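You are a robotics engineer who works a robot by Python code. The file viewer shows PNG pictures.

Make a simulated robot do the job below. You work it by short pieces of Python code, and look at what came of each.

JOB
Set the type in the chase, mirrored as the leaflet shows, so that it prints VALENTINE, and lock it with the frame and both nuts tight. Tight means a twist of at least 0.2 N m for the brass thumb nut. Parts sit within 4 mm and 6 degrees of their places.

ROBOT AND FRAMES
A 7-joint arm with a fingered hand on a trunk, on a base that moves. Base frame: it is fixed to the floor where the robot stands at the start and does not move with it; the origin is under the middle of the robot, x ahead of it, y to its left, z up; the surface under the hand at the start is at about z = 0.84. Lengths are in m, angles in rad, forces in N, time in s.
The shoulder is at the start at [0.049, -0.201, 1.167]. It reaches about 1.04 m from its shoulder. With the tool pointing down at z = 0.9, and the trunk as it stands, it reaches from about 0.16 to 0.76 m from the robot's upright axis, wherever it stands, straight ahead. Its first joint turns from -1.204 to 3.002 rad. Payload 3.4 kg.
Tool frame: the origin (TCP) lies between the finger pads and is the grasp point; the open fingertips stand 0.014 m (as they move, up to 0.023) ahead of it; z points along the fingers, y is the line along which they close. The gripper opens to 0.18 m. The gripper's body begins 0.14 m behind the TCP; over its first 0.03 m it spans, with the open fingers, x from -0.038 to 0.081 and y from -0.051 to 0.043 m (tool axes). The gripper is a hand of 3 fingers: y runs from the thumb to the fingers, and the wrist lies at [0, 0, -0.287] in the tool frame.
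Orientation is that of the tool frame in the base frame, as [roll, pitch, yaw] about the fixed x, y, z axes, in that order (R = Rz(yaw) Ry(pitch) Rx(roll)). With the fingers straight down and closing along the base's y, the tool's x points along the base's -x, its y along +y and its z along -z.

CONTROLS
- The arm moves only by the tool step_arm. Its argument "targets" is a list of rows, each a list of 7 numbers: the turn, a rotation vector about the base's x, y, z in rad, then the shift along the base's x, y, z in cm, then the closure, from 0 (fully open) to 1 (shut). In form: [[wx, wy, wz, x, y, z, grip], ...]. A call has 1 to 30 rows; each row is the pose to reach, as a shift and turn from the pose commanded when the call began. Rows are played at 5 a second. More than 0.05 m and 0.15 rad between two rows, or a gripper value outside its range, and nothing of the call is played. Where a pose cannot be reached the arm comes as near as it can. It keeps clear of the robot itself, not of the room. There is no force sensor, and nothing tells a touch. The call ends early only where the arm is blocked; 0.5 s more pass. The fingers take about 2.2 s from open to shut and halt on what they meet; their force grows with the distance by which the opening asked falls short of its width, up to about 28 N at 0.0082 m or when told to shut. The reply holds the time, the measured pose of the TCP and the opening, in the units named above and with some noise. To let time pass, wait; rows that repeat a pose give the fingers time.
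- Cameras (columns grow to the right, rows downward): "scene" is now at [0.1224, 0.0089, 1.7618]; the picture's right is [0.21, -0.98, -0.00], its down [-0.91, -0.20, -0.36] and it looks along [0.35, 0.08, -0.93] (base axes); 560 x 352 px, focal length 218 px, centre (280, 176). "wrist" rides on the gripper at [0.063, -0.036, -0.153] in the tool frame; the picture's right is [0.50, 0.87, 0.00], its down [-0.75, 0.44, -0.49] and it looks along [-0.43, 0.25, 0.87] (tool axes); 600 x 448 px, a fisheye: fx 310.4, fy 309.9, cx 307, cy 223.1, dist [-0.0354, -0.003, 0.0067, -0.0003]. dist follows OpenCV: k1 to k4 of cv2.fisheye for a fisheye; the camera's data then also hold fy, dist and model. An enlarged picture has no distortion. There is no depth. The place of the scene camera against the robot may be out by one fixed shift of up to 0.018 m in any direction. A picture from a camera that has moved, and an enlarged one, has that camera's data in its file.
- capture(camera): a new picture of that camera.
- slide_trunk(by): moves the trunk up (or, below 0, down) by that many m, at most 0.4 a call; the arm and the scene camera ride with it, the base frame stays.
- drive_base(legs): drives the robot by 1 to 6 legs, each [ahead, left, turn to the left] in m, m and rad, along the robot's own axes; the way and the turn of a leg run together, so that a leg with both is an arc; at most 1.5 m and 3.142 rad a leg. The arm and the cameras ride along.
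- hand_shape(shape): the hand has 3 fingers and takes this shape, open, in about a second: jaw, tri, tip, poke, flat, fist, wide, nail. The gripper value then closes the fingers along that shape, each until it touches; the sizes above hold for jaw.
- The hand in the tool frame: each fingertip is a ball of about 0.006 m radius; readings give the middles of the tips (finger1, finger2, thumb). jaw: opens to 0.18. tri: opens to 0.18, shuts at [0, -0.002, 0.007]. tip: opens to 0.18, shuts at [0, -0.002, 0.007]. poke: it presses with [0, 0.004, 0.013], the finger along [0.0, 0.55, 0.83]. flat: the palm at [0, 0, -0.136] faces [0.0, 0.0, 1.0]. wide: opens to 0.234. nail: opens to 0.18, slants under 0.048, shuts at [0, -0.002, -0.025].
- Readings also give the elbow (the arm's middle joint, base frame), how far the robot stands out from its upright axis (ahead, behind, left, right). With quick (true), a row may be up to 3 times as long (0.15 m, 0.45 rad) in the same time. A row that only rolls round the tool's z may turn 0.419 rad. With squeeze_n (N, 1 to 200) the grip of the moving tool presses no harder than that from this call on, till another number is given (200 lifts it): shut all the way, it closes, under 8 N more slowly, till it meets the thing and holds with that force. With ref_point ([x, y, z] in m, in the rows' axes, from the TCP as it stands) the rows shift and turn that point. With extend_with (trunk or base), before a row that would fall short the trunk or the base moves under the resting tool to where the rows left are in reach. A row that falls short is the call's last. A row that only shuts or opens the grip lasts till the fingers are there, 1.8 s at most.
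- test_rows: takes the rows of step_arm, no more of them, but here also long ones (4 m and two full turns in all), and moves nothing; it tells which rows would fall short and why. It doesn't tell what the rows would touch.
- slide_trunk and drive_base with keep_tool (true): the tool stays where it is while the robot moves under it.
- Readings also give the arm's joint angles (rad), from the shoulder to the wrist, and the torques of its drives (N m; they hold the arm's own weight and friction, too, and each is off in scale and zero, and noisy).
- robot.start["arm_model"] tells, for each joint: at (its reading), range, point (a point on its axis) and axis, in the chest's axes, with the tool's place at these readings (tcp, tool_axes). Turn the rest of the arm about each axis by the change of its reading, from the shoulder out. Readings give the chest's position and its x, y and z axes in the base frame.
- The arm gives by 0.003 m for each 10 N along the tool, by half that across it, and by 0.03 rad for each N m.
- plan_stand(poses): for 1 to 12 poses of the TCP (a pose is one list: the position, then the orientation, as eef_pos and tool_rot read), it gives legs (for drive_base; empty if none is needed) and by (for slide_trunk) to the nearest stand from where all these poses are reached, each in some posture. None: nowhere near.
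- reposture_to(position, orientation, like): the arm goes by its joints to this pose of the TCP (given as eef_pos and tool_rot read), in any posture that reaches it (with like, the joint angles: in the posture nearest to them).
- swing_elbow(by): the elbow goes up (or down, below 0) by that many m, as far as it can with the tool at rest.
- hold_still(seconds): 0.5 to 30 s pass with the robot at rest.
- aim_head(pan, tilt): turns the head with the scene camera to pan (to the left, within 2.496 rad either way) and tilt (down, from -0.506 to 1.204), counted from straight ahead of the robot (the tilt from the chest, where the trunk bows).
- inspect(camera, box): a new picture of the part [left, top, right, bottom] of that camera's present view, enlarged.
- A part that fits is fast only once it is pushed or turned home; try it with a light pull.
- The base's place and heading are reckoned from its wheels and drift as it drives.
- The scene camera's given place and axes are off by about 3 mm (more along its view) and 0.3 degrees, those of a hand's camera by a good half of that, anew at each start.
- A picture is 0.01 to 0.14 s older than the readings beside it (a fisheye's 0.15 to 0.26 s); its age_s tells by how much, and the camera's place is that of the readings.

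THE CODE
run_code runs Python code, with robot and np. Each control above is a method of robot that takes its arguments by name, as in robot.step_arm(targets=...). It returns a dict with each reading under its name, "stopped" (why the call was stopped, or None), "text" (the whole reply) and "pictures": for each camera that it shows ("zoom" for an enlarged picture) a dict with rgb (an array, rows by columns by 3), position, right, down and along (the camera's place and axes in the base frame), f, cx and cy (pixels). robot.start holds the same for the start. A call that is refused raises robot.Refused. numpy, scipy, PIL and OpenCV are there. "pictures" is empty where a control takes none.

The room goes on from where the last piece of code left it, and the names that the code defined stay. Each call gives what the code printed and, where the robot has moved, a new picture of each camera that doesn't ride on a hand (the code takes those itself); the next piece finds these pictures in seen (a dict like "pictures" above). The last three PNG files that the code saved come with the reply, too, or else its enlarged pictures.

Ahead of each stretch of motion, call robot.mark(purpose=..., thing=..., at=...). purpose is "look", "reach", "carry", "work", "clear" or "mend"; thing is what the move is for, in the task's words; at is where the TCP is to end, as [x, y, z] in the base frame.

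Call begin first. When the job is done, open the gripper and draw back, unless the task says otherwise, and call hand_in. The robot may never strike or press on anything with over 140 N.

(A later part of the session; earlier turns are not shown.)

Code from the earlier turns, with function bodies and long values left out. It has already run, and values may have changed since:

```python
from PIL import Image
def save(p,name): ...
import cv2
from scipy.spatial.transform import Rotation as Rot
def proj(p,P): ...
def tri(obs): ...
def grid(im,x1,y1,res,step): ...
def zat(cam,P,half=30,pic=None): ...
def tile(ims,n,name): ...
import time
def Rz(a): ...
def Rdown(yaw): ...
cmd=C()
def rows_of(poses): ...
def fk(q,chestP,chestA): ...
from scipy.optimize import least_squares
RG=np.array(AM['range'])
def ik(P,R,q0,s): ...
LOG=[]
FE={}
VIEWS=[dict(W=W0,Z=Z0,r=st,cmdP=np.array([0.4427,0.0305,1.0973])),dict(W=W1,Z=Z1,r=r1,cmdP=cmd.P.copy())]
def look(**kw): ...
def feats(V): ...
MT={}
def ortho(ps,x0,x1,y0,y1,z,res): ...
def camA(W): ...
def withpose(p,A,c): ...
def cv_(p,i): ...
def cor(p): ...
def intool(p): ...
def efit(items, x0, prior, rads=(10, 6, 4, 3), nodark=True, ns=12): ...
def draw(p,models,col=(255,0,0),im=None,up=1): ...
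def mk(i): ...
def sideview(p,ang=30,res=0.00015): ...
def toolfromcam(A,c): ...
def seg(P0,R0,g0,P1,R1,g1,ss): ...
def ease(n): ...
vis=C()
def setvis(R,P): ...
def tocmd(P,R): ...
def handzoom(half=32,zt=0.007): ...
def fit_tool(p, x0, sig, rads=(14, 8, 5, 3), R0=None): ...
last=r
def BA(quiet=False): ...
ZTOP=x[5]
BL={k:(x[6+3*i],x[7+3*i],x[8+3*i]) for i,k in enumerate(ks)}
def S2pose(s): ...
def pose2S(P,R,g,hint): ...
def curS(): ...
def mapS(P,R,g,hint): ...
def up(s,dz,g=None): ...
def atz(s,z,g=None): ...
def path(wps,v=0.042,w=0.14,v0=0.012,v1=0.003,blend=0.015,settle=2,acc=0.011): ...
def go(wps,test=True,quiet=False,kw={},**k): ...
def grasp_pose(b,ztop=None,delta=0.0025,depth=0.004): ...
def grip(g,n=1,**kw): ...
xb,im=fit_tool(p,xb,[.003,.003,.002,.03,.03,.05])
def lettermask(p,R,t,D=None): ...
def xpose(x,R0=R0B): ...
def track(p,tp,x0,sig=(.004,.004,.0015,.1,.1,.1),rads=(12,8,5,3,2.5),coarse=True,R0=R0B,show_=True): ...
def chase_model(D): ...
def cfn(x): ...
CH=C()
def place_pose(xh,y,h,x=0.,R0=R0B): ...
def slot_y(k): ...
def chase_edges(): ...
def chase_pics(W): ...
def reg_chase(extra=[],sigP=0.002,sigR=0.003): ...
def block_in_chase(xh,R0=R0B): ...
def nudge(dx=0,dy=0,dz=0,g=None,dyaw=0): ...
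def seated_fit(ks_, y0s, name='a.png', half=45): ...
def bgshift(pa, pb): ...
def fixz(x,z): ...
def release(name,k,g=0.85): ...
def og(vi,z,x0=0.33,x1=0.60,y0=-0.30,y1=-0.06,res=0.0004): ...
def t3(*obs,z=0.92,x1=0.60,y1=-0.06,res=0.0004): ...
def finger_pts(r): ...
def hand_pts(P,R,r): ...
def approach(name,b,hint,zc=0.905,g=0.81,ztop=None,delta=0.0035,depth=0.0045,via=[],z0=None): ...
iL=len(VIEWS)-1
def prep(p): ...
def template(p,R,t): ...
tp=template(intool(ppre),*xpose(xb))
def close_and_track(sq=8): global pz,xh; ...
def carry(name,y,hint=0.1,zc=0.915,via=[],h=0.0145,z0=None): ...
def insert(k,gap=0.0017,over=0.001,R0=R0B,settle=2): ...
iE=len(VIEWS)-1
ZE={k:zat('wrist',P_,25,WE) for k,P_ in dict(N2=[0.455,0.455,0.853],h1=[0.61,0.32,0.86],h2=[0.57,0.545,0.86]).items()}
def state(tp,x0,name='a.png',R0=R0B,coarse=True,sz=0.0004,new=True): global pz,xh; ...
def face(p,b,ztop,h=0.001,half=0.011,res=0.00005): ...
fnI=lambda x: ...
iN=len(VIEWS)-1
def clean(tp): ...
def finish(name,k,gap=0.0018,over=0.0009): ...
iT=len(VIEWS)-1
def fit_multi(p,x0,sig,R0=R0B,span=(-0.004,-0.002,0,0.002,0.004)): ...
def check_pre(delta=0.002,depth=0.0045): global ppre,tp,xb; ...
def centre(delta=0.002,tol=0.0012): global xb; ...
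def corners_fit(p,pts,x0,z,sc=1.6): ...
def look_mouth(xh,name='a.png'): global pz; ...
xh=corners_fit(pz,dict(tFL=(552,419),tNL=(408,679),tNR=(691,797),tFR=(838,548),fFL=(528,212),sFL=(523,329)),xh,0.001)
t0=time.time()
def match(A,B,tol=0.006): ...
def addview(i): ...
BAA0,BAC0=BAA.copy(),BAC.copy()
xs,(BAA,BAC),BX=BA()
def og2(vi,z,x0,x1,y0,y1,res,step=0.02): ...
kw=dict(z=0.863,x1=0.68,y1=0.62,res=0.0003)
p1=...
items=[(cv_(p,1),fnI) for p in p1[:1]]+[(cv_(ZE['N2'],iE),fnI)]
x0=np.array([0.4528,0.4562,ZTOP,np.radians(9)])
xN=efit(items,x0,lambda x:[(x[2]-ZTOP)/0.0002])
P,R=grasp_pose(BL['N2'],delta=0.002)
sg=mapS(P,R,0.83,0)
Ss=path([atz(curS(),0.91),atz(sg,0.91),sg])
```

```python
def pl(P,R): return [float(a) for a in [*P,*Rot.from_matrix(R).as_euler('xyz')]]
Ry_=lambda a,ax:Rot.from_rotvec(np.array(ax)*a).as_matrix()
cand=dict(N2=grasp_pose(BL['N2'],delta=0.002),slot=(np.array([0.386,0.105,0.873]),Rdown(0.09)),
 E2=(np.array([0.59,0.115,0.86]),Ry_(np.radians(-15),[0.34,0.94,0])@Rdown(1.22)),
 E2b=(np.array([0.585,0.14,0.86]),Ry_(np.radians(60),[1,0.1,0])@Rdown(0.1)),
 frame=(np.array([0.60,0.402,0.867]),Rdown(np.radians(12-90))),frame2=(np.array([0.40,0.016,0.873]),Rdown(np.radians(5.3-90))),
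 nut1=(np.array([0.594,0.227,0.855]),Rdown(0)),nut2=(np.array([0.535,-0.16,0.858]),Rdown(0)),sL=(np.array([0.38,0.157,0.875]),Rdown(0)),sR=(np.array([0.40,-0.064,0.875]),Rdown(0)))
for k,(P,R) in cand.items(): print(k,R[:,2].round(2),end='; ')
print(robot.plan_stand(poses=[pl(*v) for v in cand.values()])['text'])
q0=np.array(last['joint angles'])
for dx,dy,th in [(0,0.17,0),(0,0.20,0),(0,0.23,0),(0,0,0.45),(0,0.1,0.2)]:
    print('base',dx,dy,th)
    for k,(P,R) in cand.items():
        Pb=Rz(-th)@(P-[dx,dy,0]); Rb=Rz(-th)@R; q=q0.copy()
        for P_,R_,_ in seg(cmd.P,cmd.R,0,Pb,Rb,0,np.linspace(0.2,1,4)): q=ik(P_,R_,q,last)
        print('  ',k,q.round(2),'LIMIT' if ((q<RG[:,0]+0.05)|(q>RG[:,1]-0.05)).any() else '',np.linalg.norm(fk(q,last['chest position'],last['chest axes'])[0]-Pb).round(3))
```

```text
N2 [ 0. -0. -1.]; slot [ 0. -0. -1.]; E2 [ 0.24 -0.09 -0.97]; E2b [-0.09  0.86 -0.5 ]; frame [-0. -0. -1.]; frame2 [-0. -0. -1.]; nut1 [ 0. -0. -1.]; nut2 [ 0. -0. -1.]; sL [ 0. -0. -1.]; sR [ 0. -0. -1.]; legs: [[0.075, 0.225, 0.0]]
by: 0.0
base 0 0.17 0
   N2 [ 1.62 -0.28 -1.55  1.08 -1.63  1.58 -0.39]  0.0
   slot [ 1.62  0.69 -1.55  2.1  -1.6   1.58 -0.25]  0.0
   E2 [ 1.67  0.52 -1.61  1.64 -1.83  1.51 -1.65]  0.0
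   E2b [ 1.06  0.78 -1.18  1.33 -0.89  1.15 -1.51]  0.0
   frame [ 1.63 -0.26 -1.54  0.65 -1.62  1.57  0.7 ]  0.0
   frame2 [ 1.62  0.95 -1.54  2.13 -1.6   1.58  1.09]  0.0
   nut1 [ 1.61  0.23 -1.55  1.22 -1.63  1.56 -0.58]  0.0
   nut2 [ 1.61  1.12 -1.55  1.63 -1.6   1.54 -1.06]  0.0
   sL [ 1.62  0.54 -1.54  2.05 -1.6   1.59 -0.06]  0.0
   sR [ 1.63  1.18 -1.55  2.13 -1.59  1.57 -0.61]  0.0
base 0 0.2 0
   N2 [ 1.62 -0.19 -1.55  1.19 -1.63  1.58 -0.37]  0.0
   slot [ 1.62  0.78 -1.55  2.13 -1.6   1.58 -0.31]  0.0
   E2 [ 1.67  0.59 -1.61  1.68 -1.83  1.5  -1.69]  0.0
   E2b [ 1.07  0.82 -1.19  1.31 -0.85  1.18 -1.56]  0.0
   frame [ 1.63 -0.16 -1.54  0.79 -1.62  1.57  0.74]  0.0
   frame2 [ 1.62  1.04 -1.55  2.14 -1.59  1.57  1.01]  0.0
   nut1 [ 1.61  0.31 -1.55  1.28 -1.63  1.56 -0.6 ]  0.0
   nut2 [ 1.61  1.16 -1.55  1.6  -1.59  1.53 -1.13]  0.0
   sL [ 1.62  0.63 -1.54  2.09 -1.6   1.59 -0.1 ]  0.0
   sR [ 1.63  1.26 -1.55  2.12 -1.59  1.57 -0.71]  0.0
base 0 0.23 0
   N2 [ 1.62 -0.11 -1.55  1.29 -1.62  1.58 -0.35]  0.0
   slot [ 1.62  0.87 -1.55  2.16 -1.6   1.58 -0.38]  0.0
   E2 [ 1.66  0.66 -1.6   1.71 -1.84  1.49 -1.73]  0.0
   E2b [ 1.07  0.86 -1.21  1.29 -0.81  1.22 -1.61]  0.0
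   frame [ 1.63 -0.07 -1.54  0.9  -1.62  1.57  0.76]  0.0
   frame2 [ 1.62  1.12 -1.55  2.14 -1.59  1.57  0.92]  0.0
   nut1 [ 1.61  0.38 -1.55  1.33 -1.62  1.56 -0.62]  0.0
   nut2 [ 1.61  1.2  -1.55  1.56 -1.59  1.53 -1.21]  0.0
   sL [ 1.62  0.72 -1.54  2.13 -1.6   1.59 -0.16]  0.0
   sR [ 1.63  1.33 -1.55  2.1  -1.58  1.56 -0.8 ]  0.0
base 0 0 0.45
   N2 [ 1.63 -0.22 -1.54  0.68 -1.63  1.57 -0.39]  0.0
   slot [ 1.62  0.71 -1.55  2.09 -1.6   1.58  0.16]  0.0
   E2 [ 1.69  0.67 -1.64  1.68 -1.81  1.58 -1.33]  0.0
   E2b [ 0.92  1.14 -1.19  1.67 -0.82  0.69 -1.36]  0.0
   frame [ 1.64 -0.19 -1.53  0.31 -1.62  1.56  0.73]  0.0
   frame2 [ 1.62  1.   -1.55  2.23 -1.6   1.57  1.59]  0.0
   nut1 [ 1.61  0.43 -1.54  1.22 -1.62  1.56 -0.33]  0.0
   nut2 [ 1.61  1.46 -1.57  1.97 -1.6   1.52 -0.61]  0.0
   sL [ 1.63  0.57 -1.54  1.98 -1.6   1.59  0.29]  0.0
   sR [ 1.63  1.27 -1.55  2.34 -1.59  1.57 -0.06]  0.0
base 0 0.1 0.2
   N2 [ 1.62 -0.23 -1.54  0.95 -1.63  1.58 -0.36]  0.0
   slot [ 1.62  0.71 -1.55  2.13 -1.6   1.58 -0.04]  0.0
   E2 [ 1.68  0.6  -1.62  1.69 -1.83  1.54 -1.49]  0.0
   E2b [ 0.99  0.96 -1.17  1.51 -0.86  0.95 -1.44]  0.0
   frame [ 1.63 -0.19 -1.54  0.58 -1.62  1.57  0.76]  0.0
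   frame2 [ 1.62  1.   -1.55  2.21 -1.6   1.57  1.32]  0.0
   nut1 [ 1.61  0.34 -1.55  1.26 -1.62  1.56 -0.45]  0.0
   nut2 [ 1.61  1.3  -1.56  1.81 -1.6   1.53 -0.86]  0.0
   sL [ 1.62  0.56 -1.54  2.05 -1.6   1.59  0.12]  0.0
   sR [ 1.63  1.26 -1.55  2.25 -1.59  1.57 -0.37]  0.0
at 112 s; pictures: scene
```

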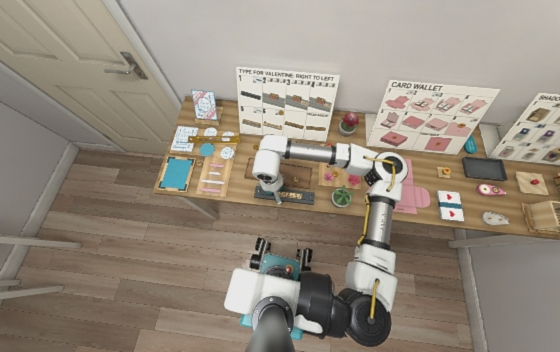

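```python
robot.mark(purpose='reach',thing='type N',at=[0.452,0.459,0.866])
s=curS(); s[2]=0.925; s[3]=BL['N2'][2]; s[4:6]=0
r=go([up(curS(),0.025),s],settle=0); b0=np.array(r['robot x, y, heading']); e0=np.array(r['eef_pos'])
r=robot.drive_base(legs=[[0,0.2,0]]); last=r; LOG.append(r); print(r['text'])
b1=np.array(r['robot x, y, heading']); dth=b1[2]-b0[2]
cmd.P=Rz(dth)@(cmd.P-[b0[0],b0[1],0])+[b1[0],b1[1],0]; cmd.R=Rz(dth)@cmd.R; cmd.yaw+=dth; print(cmd.P,e0)
```

```text
t 113.4 stop None pos [0.3863, 0.0861, 0.9246] rot [-3.137, 0.0, 0.17] w 0.0274 
 tips [[0.0169, 0.0096, 0.0066], [-0.017, 0.0099, 0.0068], [-0.0003, -0.0194, 0.007]] 
 q [1.689, 0.25, -1.48, 1.85, -1.524, 1.656, -0.138] tq [24.6, -1.13, 9.58, -1.69, 0.98, 0.08, -0.12] 
 cmd [0.3881 0.0846 0.925 ] [3.142 0.    0.174] 0.85 chest [0.0311, -0.003, 1.1699] elbow [0.4294, -0.266, 1.1808]
time_s: 115.6
eef_pos: [0.3874, 0.2848, 0.9247]
tool_rot: [-3.139, 0.0, 0.172]
width: 0.0274
shape: jaw
fingertips: [[0.0169, 0.0096, 0.0066], [-0.017, 0.0099, 0.0068], [-0.0003, -0.0194, 0.007]]
joint angles: [1.689, 0.25, -1.48, 1.85, -1.524, 1.658, -0.138]
joint torques: [24.47, -1.72, 9.23, -1.89, 0.88, 0.13, -0.02]
elbow: [0.4313, -0.0648, 1.1779]
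trunk travel left (down, up): [-0.276, 0.266]
robot x, y, heading: [0.0016, 0.2007, 0.005]
stands out: [0.515, 0.262, 0.262, 0.325]
chest position: [0.0338, 0.1965, 1.1699]
chest axes: [[0.9952, 0.0014, -0.098], [-0.0012, 1.0, 0.0019], [0.098, -0.0018, 0.9952]]
head pan, tilt: [0.216, 1.201]
[0.38923209 0.28772708 0.925     ] [0.3863 0.0861 0.9246]
at 116 s; pictures: scene
```

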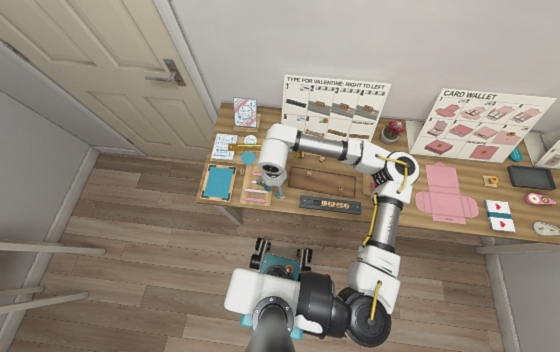

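```python
cmd.P=np.array([0.3881,0.0846,0.925])+[0.0011,0.1987,0]; cmd.R=Rdown(BL['N2'][2]+0.002); cmd.yaw=BL['N2'][2]+0.002
vis.dP=np.array([0.001,0,0.0003]); vis.dR=np.eye(3)
P,R=grasp_pose(BL['N2'],delta=0.0); sg=mapS(P,R,0.85,0)
r=go([atz(sg,0.912)],settle=3,v1=0.002)
def addloose(sp=0.01,**kw):
    W=look(**kw); i=len(VIEWS)-1; VIEWS[i]['settled']=False; addview(i); return i
iM=addloose(y1=0.70,x0=0.30); save(VIEWS[iM]['W'],'b.png')
def reg_view(i):
    # pose of view i from its matches with the mapped views (epipolar and known points)
    V=VIEWS[i]; A0=camA(cor(V['W'])); c0=cor(V['W'])['position']; Dc=V['d']@camA(V['W']); obs=[]
    for (a,b),m in MT.items():
        if b==i and a<len(BAA):
            da=VIEWS[a]['d'][m[:,0]]@camA(VIEWS[a]['W'])@BAA[a].T; obs.append((np.tile(BAC[a],(len(m),1)),da,Dc[m[:,1]]))
    Ca,Da,Db=[np.vstack(o) for o in zip(*obs)]
    def pose(x): return Rot.from_rotvec(x[3:]).as_matrix()@A0,c0+x[:3]
    def f(x,sc):
        A,c=pose(x); n=np.cross(Da,Db@A.T); n/=np.linalg.norm(n,axis=1)[:,None]; r=((c-Ca)*n).sum(1)/sc
        return np.r_[np.sign(r)*np.sqrt(np.log1p(r*r)),x[:2]/0.006,x[2]/0.001,x[3:5]/0.003,x[5]/0.01]
    x=np.zeros(6)
    for sc in (0.002,0.0005,0.00015): s=least_squares(f,x,args=(sc,),x_scale=0.001); x=s.x
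    print('reg',(x*1000).round(2),'n',len(Ca),'inl',(np.abs(s.fun[:-6])<1).sum(),'sd',(np.sqrt(np.diag(np.linalg.inv(s.jac.T@s.jac)))*1000).round(2))
    return pose(x)
POSE={i:(BAA[i],BAC[i]) for i in range(len(BAA))}
POSE[iM]=reg_view(iM); setvis(*toolfromcam(*POSE[iM]))
def cv_(p,i): return withpose(p,*POSE[i])
Image.fromarray(og2(iM,0.863,0.40,0.68,0.27,0.62,0.0003,0.04)).save('a.png')
```

```text
t 118.0 stop None pos [0.4505, 0.4578, 0.9109] rot [-3.139, 0.0, 0.172] w 0.0274 
 tips [[0.0169, 0.0096, 0.0066], [-0.017, 0.0099, 0.0068], [-0.0003, -0.0194, 0.007]] 
 q [1.691, -0.194, -1.515, 1.203, -1.567, 1.627, -0.344] tq [25.55, -1.63, 9.68, -0.85, 0.89, -0.09, -0.01] 
 cmd [0.4533 0.4569 0.912 ] [3.142 0.    0.174] 0.85 chest [0.0318, 0.1963, 1.1696] elbow [0.4193, 0.1038, 1.1818]
9 {(0, 9): 20, (1, 9): 24, (6, 9): 41}
reg [ 0.11  2.17 -0.02 -1.12 -0.72 -2.14] n 85 inl 51 sd [0.33 0.32 0.14 0.82 1.1  0.45]
vis [0.4507 0.4584 0.9109] [3.1408e+00 2.0000e-04 1.6970e-01] cmd-vis mm [ 2.59 -1.53  1.08] mrad [ 0.8 -0.1  4.3]
at 118 s; pictures: scene, b.png, a.png
```

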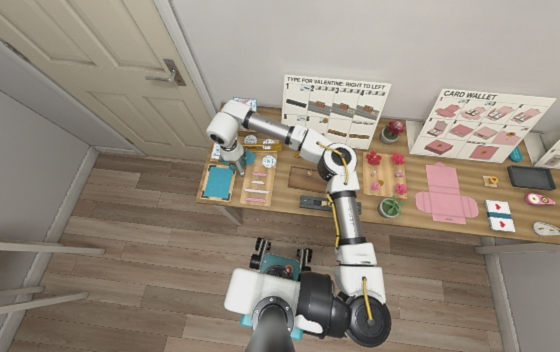

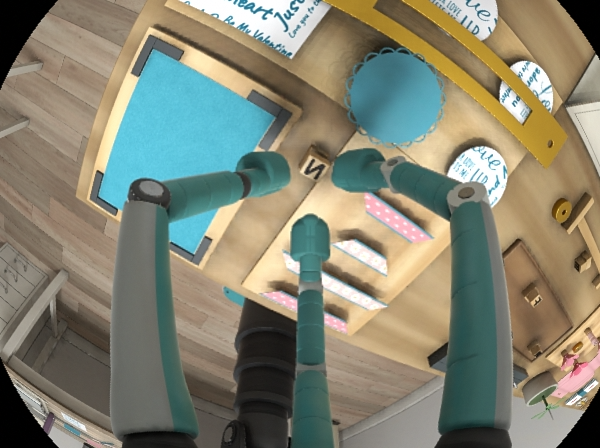

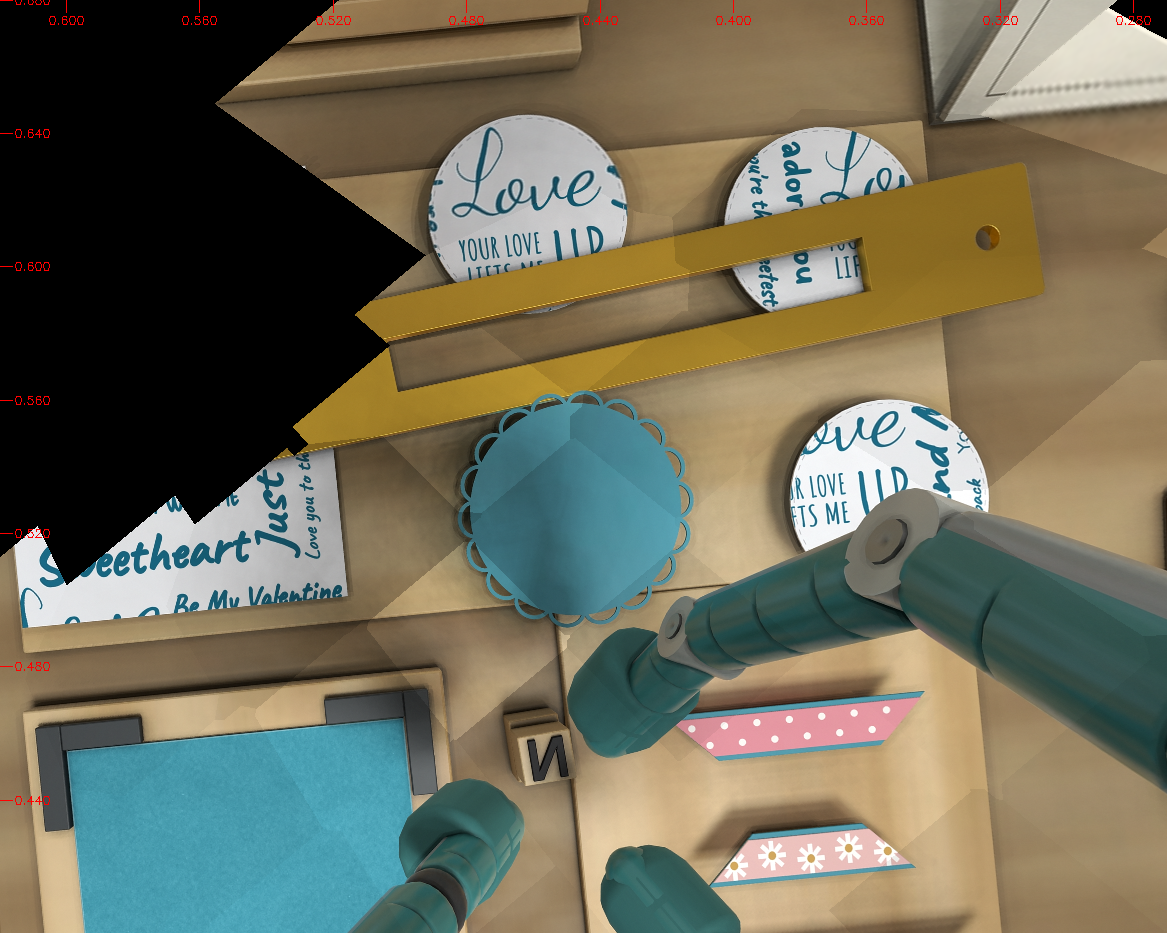

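```python
kw=dict(z=0.863,x1=0.68,y1=0.62,res=0.0003)
print('jig wood corner',t3((1,505,661),(iE,513,657),(iM,440,670),**kw))
print('guide corner',t3((1,486,681),(iE,491,672),(iM,427,688),**kw),t3((1,488,785),(iE,491,779),(iM,437,792),**kw))
print('hole1',t3((1,997,235),(iE,996,237),(iM,987,238),**kw))
print('window corner',t3((1,870,236),(iE,869,239),(iM,862,238),**kw),t3((iE,391,338),(iM,387,341),**kw))
print('disc D1 top',t3((1,555,107),(iE,553,113),(iM,528,115),**kw))
print('scallop',t3((1,588,624),(iE,587,623),(iM,567,626),**kw))
p=cv_(zat('wrist',[0.4523,0.4569,0.855],30),iM)
xN=efit([(p,fnI)],xN,lambda x:[(x[2]-ZTOP)/0.0005],rads=(20,10,5,3),ns=20); print(xN,efit.n,efit.rms); BL['N2']=(xN[0],xN[1],xN[3]); Image.fromarray(draw(p,[fnI(xN)],up=1.6)).save('a.png')
```

```text
jig wood corner (array([0.4769, 0.4865, 0.8493]), array([0.0007, 0.0009, 0.0002]))
guide corner (array([0.4717, 0.4909, 0.8508]), array([0.0002, 0.0003, 0.0002])) (array([0.4393, 0.4878, 0.8528]), array([0.0006, 0.0004, 0.0002]))
hole1 (array([0.6094, 0.3221, 0.8612]), array([0.0002, 0.0002, 0.0001]))
window corner (array([0.609 , 0.3603, 0.8616]), array([0.0002, 0.0004, 0.0002])) (array([0.5782, 0.5038, 0.8621]), array([0.0003, 0.0003]))
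disc D1 top (array([0.6488, 0.4604, 0.858 ]), array([0.0003, 0.0003, 0.    ]))
scallop (array([0.4916, 0.4486, 0.8592]), array([0.0001, 0.0002, 0.0002]))
[0.45249364 0.45559496 0.86215382 0.16223036] 258 0.5716480272266569
at 118 s; pictures: a.png
```

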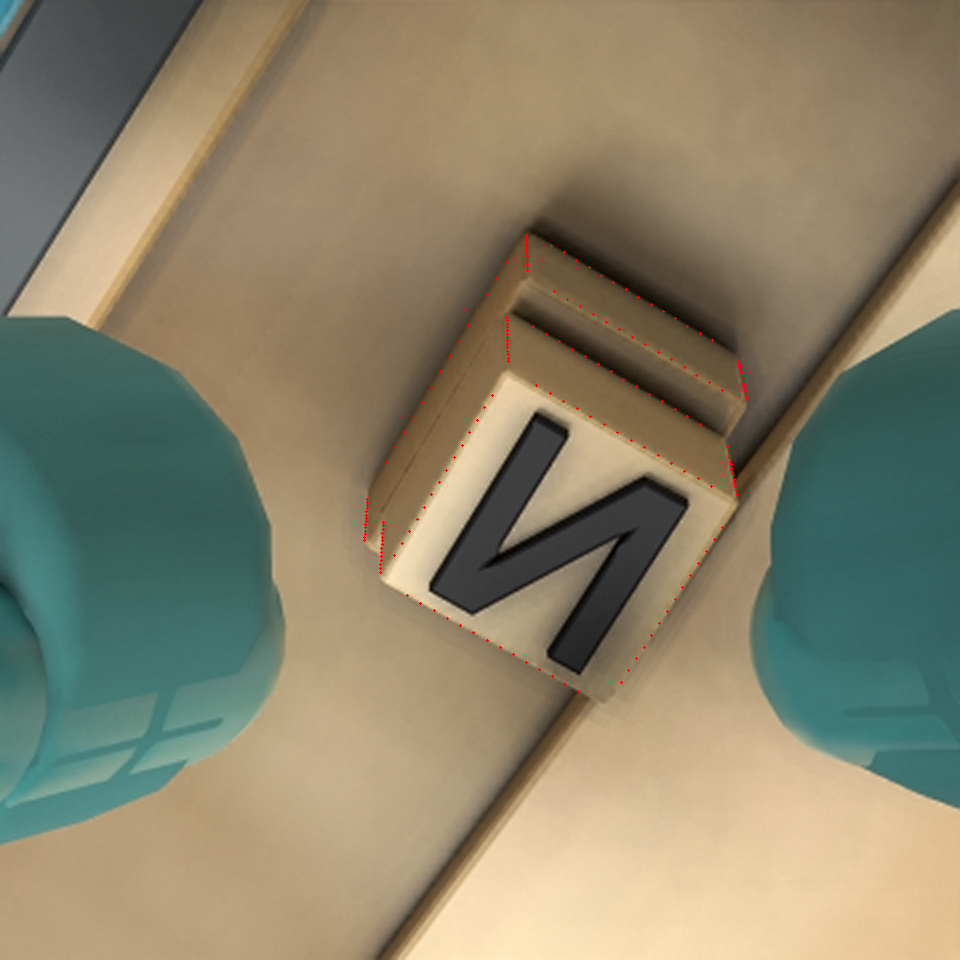

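```python
P,R=grasp_pose(BL['N2'],ztop=0.8625,delta=0.0015); sg=mapS(P,R,0.85,0)
r=go([atz(sg,0.89),sg],settle=3,v1=0.001)
check_pre(0.0015)
assert efit.n>270 and abs(xb[0])<0.003 and abs(xb[1]-0.002)<0.003
centre(); close_and_track()
```

```text
t 119.7 stop None pos [0.4532, 0.4571, 0.8653] rot [-3.138, 0.0, 0.164] w 0.0274 
 tips [[0.0169, 0.0096, 0.0066], [-0.017, 0.0099, 0.0068], [-0.0003, -0.0194, 0.007]] 
 q [1.632, -0.19, -1.564, 1.204, -1.609, 1.569, -0.34] tq [24.86, -2.5, 9.26, -0.26, 0.86, -0.07, -0.05] 
 cmd [0.4548 0.4555 0.8666] [-3.141 -0.     0.167] 0.85 chest [0.0318, 0.1964, 1.1696] elbow [0.4181, 0.1012, 1.1586]
in tool mm [-0.77  2.13  3.57] deg [-0.08 -0.01 -0.93] 294 0.57
{'Xb': 420, 'Tb': 420, 'XL': 110, 'TL': 110}
t 121.6 stop None pos [0.453, 0.4572, 0.8654] rot [-3.138, 0.0, 0.164] w 0.0122 
 tips [[0.0121, 0.005, 0.0064], [-0.0114, 0.0035, 0.0072], [0.0003, -0.0053, 0.0057]] 
 q [1.632, -0.19, -1.564, 1.204, -1.609, 1.569, -0.34] tq [25.05, -2.15, 9.4, -0.72, 0.92, 0.05, -0.08] 
 cmd [0.4548 0.4555 0.8666] [-3.141 -0.     0.167] 1.0 chest [0.0318, 0.1964, 1.1696] elbow [0.4181, 0.1012, 1.1586]
in tool mm [0.57 6.37 1.6 ] deg [ 7.58  0.45 -1.54] foot [ 0.7   3.48 23.29] n [102, 124] score 194 sd [0.05 0.04 0.13] [0.07 0.08 0.08]
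at 122 s; pictures: scene, c.png, a.png
```

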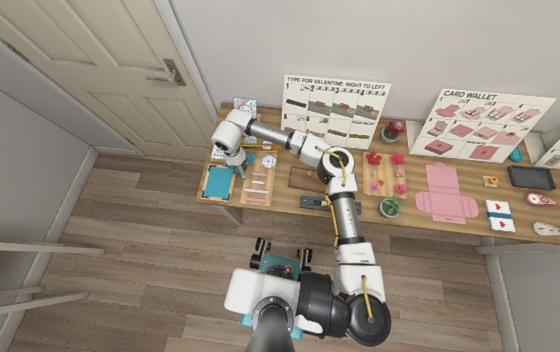

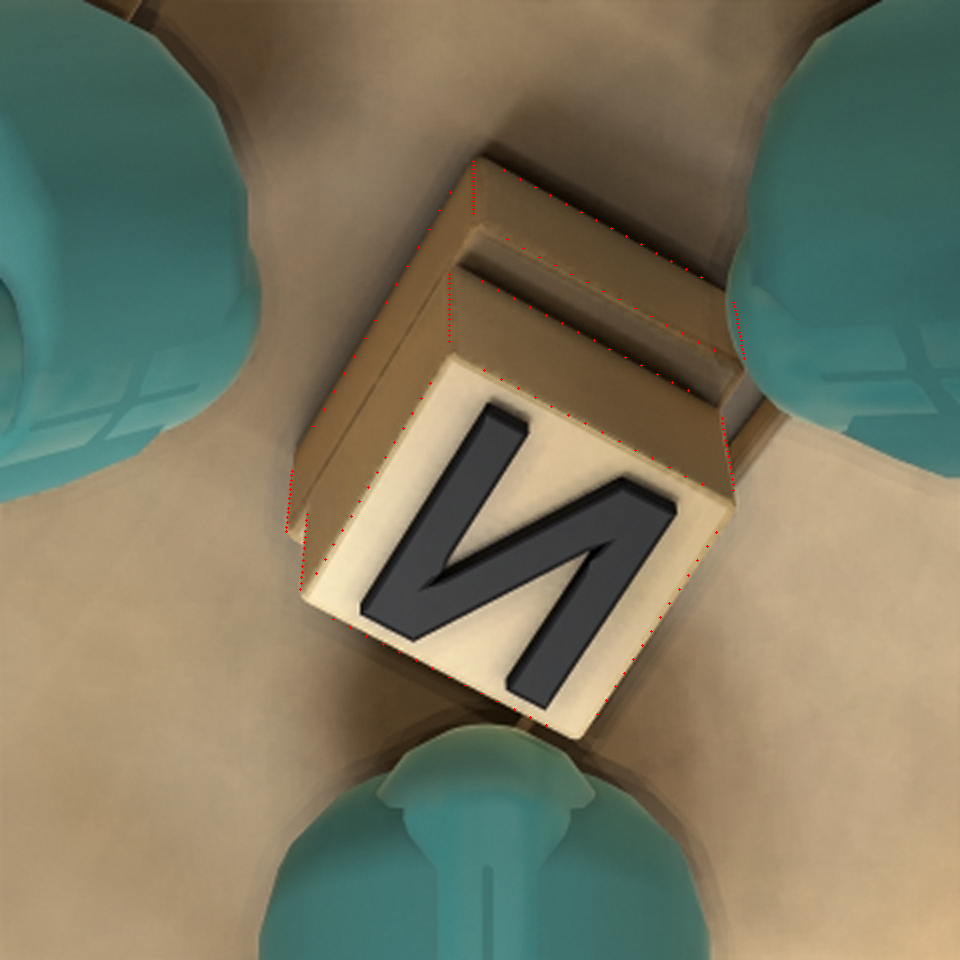

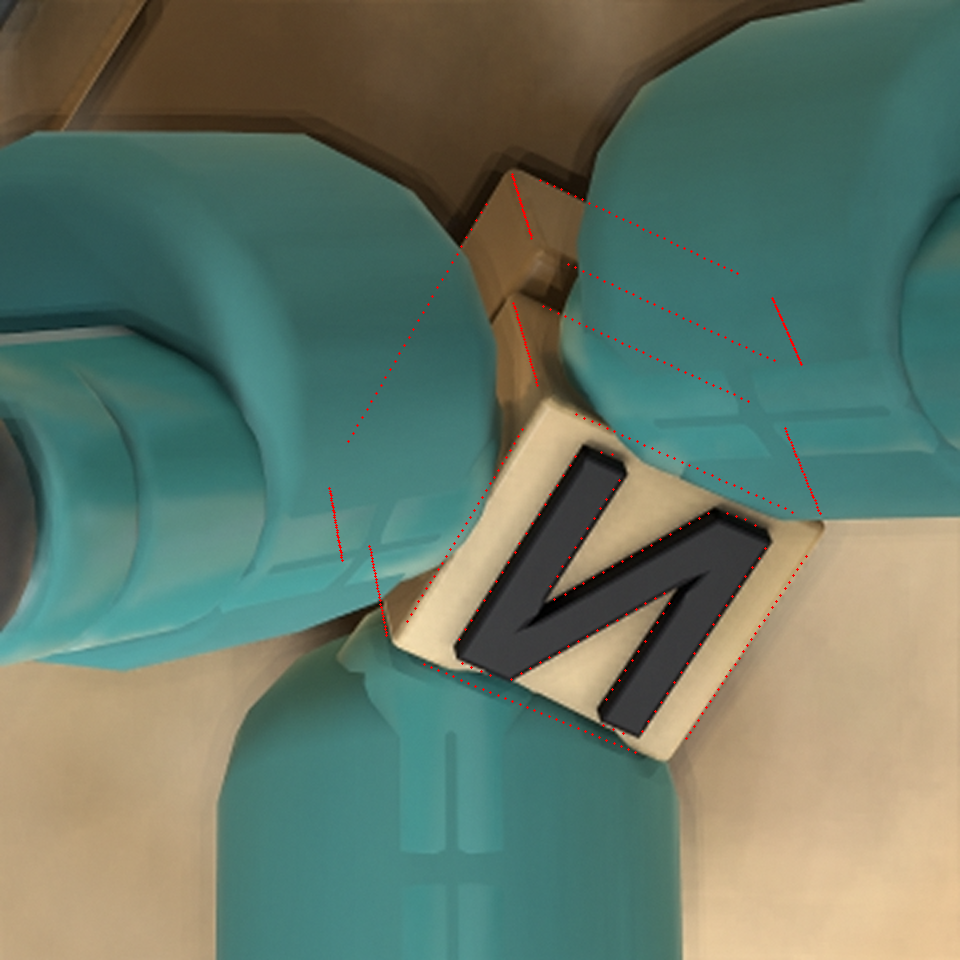

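```python
q_=cor(VIEWS[iM]['W']); Rg,Pg=toolfromcam(camA(q_),q_['position']); Rv,Pv=toolfromcam(*POSE[iM]); GY=-0.002; GO=Pv-Rz(GY)@Pg
def given_tool(W):
    q=cor(W); R0,P0=toolfromcam(camA(q),q['position']); return Rz(GY)@R0,Rz(GY)@P0+GO
def reg_chase(extra=[],sigP=0.002,sigR=0.0012,rads=(24,12,6,3,2),upd=True):
    global GO
    W=robot.capture(camera='wrist')['pictures']['wrist']; ps=chase_pics(W)
    R0,P0=given_tool(W); E,B=chase_edges()
    def tp_(x): return Rot.from_rotvec(x[3:]).as_matrix()@R0,P0+x[:3]
    def fn(x):
        R,P=tp_(x); return E,B+extra,R.T@CH.R,R.T@(CH.t-P)
    qs=[intool(p) for p in ps]
    for q_ in qs:
        prep(q_); hsv=cv2.cvtColor(np.asarray(q_['rgb']).astype(np.uint8),cv2.COLOR_RGB2HSV)
        q_['teal']=cv2.dilate(((hsv[...,0]>75)&(hsv[...,0]<96)&(hsv[...,1]>95)).astype(np.uint8),np.ones((9,9)))>0
    x=efit([(q_,fn) for q_ in qs],np.zeros(6),lambda x:np.r_[x[:3]/sigP,x[3:5]/sigR,x[5]/0.004],rads=rads,nodark=False,ns=14)
    print('chase reg: shift mm',(x[:3]*1000).round(2),'mrad',(x[3:]*1000).round(1),efit.n,round(efit.rms,2))
    if upd and efit.n>230: GO=GO+x[:3]
    reg_chase.ims=[draw(q_,[fn(x)]) for q_ in qs]; setvis(*tp_(x)); return tp_(x)
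xh[3]-=0.015
carry('N',slot_y(7)+0.0045,zc=0.918,h=0.016)
state(tp,xh,sz=0.0004); tile(reg_chase.ims,3,'b.png')
```

```text
t 125.4 stop None pos [0.3841, 0.1029, 0.8881] rot [3.024, 0.006, 0.069] w 0.011 
 tips [[0.0113, 0.0057, 0.0074], [-0.0107, 0.0061, 0.0074], [-0.0004, -0.0058, 0.0065]] 
 q [1.655, 0.668, -1.538, 2.115, -1.583, 1.717, -0.192] tq [21.86, -1.32, 9.0, -0.56, 0.93, 0.09, -0.07] 
 cmd [0.3871 0.1026 0.8887] [3.025 0.006 0.069] 1.0 chest [0.0322, 0.1934, 1.169] elbow [0.372, -0.2157, 1.1643]
in tool mm [1.   7.02 0.82] deg [ 5.8  -0.66 -0.98] foot [ 0.73  4.82 22.58] n [97, 91] score 171 sd [0.06 0.05 0.16] [0.11 0.09 0.1 ]
chase reg: shift mm [-0.07  0.56 -0.03] mrad [-3.2 -1.   3.1] 322 0.51
vis [0.3842 0.1046 0.8873] [3.0197 0.0064 0.0678] cmd-vis mm [ 2.93 -2.02  1.41] mrad [5.3 0.1 1.5]
in chase: top [ 0.15 51.5  28.03] foot [-0.28 51.05  6.16] deg [-1.17  1.1  -0.46]
at 125 s; pictures: scene, a.png, b.png
```

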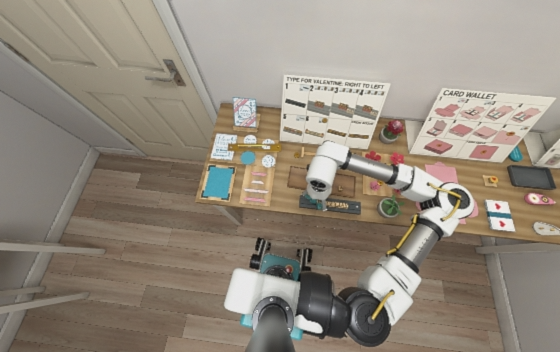

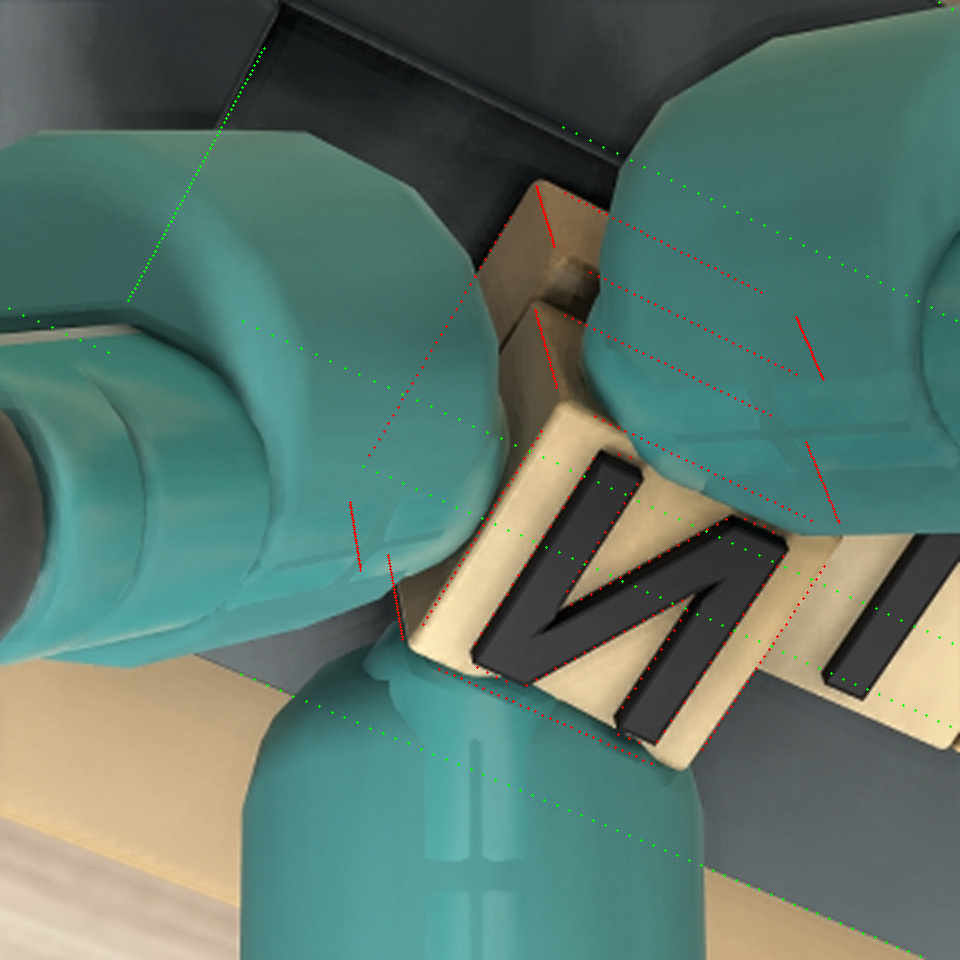

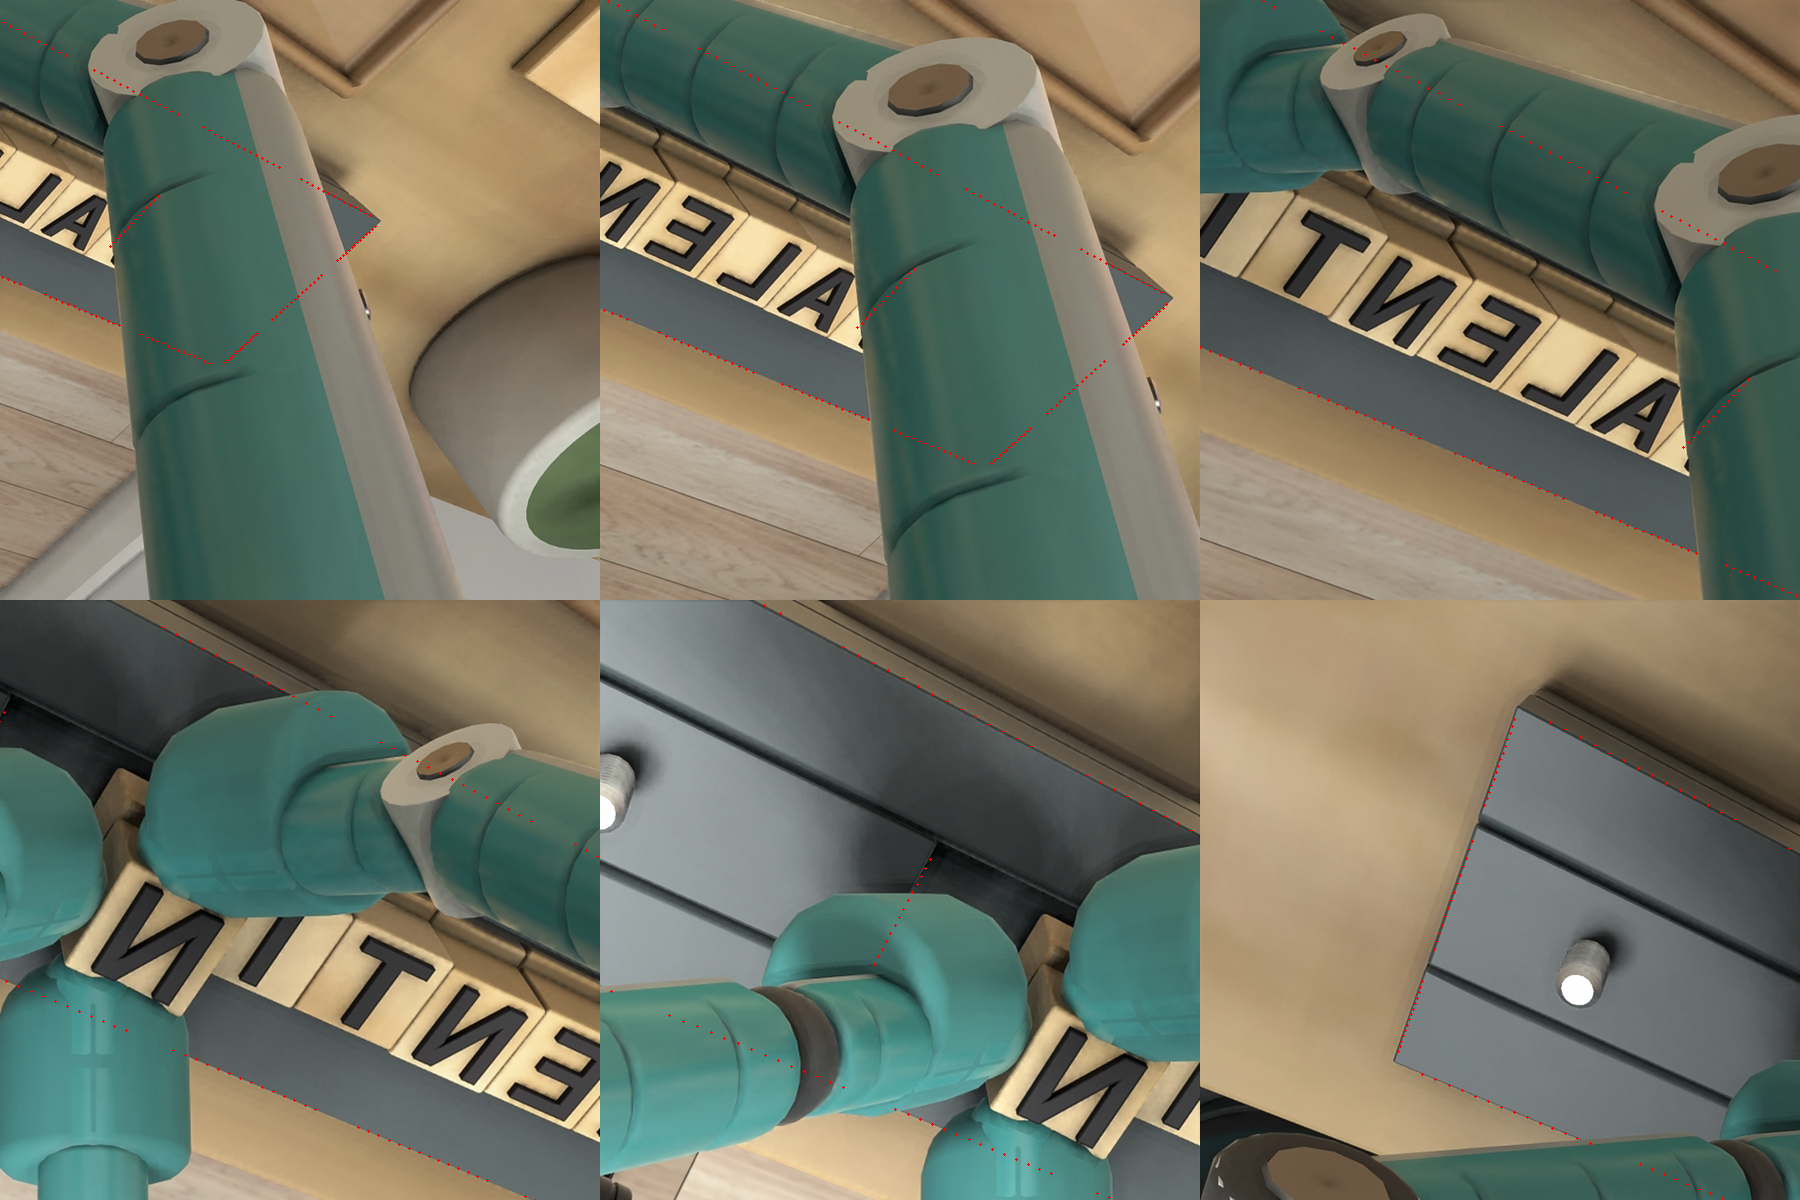

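```python
xh=fixz(xh,0.0012); block_in_chase(xh)
s1=mapS(*place_pose(xh,slot_y(7)+0.0022,0.0106,x=-0.0001),1.0,cmd.yaw)
r=go([s1],v=0.004,w=0.025,v0=0.004,v1=0.001,settle=3)
state(tp,xh,sz=0.0001,coarse=False);
```

```text
in chase: top [-1.000e-02  5.135e+01  2.767e+01] foot [-0.43 50.9   5.8 ] deg [-1.17  1.1  -0.46]
t 126.7 stop None pos [0.3849, 0.1018, 0.8826] rot [3.046, -0.008, 0.077] w 0.0104 
 tips [[0.0113, 0.0057, 0.0074], [-0.0107, 0.0061, 0.0074], [-0.0004, -0.0058, 0.0065]] 
 q [1.642, 0.695, -1.534, 2.136, -1.606, 1.693, -0.206] tq [21.12, -1.17, 9.0, -0.71, 0.94, 0.15, -0.05] 
 cmd [0.3872 0.1005 0.8832] [ 3.046 -0.013  0.077] 1.0 chest [0.0322, 0.1933, 1.169] elbow [0.3637, -0.2239, 1.1626]
in tool mm [0.92 7.1  1.12] deg [ 6.05 -0.91 -0.87] foot [ 0.56  4.79 22.87] n [97, 101] score 172 sd [0.04 0.03 0.09] [0.1  0.09 0.1 ]
chase reg: shift mm [ 1.57 -1.53  0.  ] mrad [-3.1 -1.4  4.1] 296 0.57
vis [0.3843 0.1024 0.8817] [ 3.0417 -0.0096  0.0768] cmd-vis mm [ 2.86 -1.94  1.59] mrad [ 4.3 -2.9  0.4]
in chase: top [ 0.05 49.22 21.96] foot [-0.11 49.34  0.09] deg [ 0.33  0.4  -0.06]
at 127 s; pictures: scene, a.png
```

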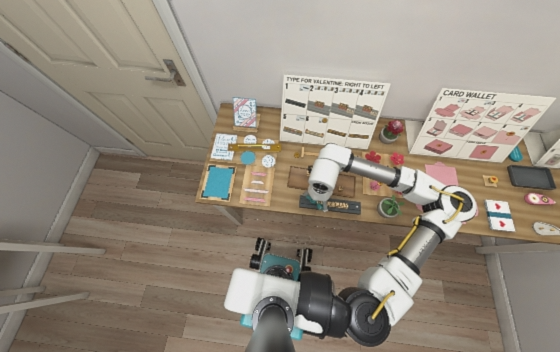

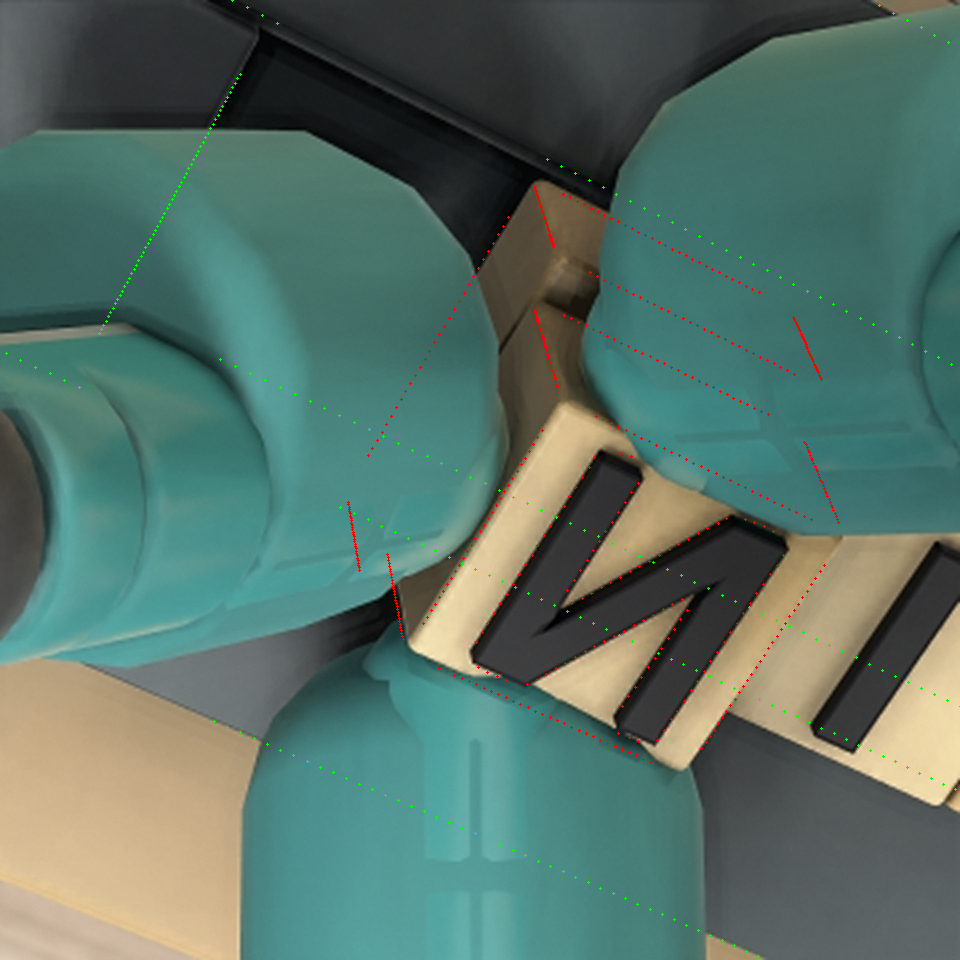

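```python
r=go([nudge(0,-0.3,-9.6),nudge(0,-3.5,-9.8)],v=0.004,v0=0.003,v1=0.002,blend=0.001,settle=2)
Rb,tb=state(tp,xh,sz=0.0001,coarse=False,name='b.png')
if vis.dP[2]>0 and tb[2]<0.014:
    robot.mark(purpose='clear',thing='type N',at=[float(a) for a in cmd.P+[0,0,0.03]])
    r=grip(0.85,2); seated_fit(None,[slot_y(7)]); print(slot_y(7))
```

```text
t 128.4 stop None pos [0.3852, 0.0983, 0.8728] rot [3.046, -0.008, 0.077] w 0.0111 
 tips [[0.0117, 0.0058, 0.0068], [-0.0109, 0.0055, 0.0071], [-0.0003, -0.0066, 0.0062]] 
 q [1.627, 0.707, -1.545, 2.14, -1.627, 1.681, -0.215] tq [21.42, -0.19, 8.53, -0.57, 0.72, 0.69, -0.08] 
 cmd [0.3875 0.097  0.8734] [ 3.046 -0.013  0.077] 1.0 chest [0.0321, 0.1937, 1.169] elbow [0.3634, -0.2293, 1.1579]
in tool mm [0.79 6.26 1.1 ] deg [ 5.59 -1.88  1.24] foot [ 0.1   4.12 22.86] n [84, 86] score 132 sd [0.04 0.03 0.09] [0.16 0.25 0.13]
chase reg: shift mm [-1.45  0.24 -0.55] mrad [-3.1  0.5  2.4] 286 0.6
vis [0.3848 0.0992 0.8723] [ 3.0427 -0.0084  0.077 ] cmd-vis mm [ 2.75 -2.17  1.11] mrad [ 3.5 -4.2  0.1]
in chase: top [ 0.05 46.77 12.56] foot [-0.46 46.76 -9.31] deg [-0.06  1.34 -2.21]
t 130.5 stop None pos [0.3855, 0.098, 0.8725] rot [3.046, -0.008, 0.077] w 0.0286 
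 tips [[0.0182, 0.0107, 0.0068], [-0.0165, 0.0098, 0.0072], [0.0, -0.0195, 0.007]] 
 q [1.627, 0.705, -1.545, 2.138, -1.627, 1.682, -0.216] tq [20.31, -2.03, 8.65, -1.06, 0.69, -0.46, -0.08] 
 cmd [0.3875 0.097  0.8734] [ 3.046 -0.013  0.077] 0.85 chest [0.032, 0.193, 1.169] elbow [0.361, -0.2256, 1.1564]
chase reg: shift mm [-0.16 -0.8   0.51] mrad [-0.1 -1.4 -0.3] 301 0.54
vis [0.3849 0.0981 0.8725] [ 3.045  -0.0101  0.0745] cmd-vis mm [ 2.64 -1.08  0.96] mrad [ 1.  -2.6  2.6]
seated [-0.28 46.93 11.3 ] [-1.67  0.45  0.53] 149 0.48
0.047049999999999995
at 131 s; pictures: scene, b.png, a.png
```

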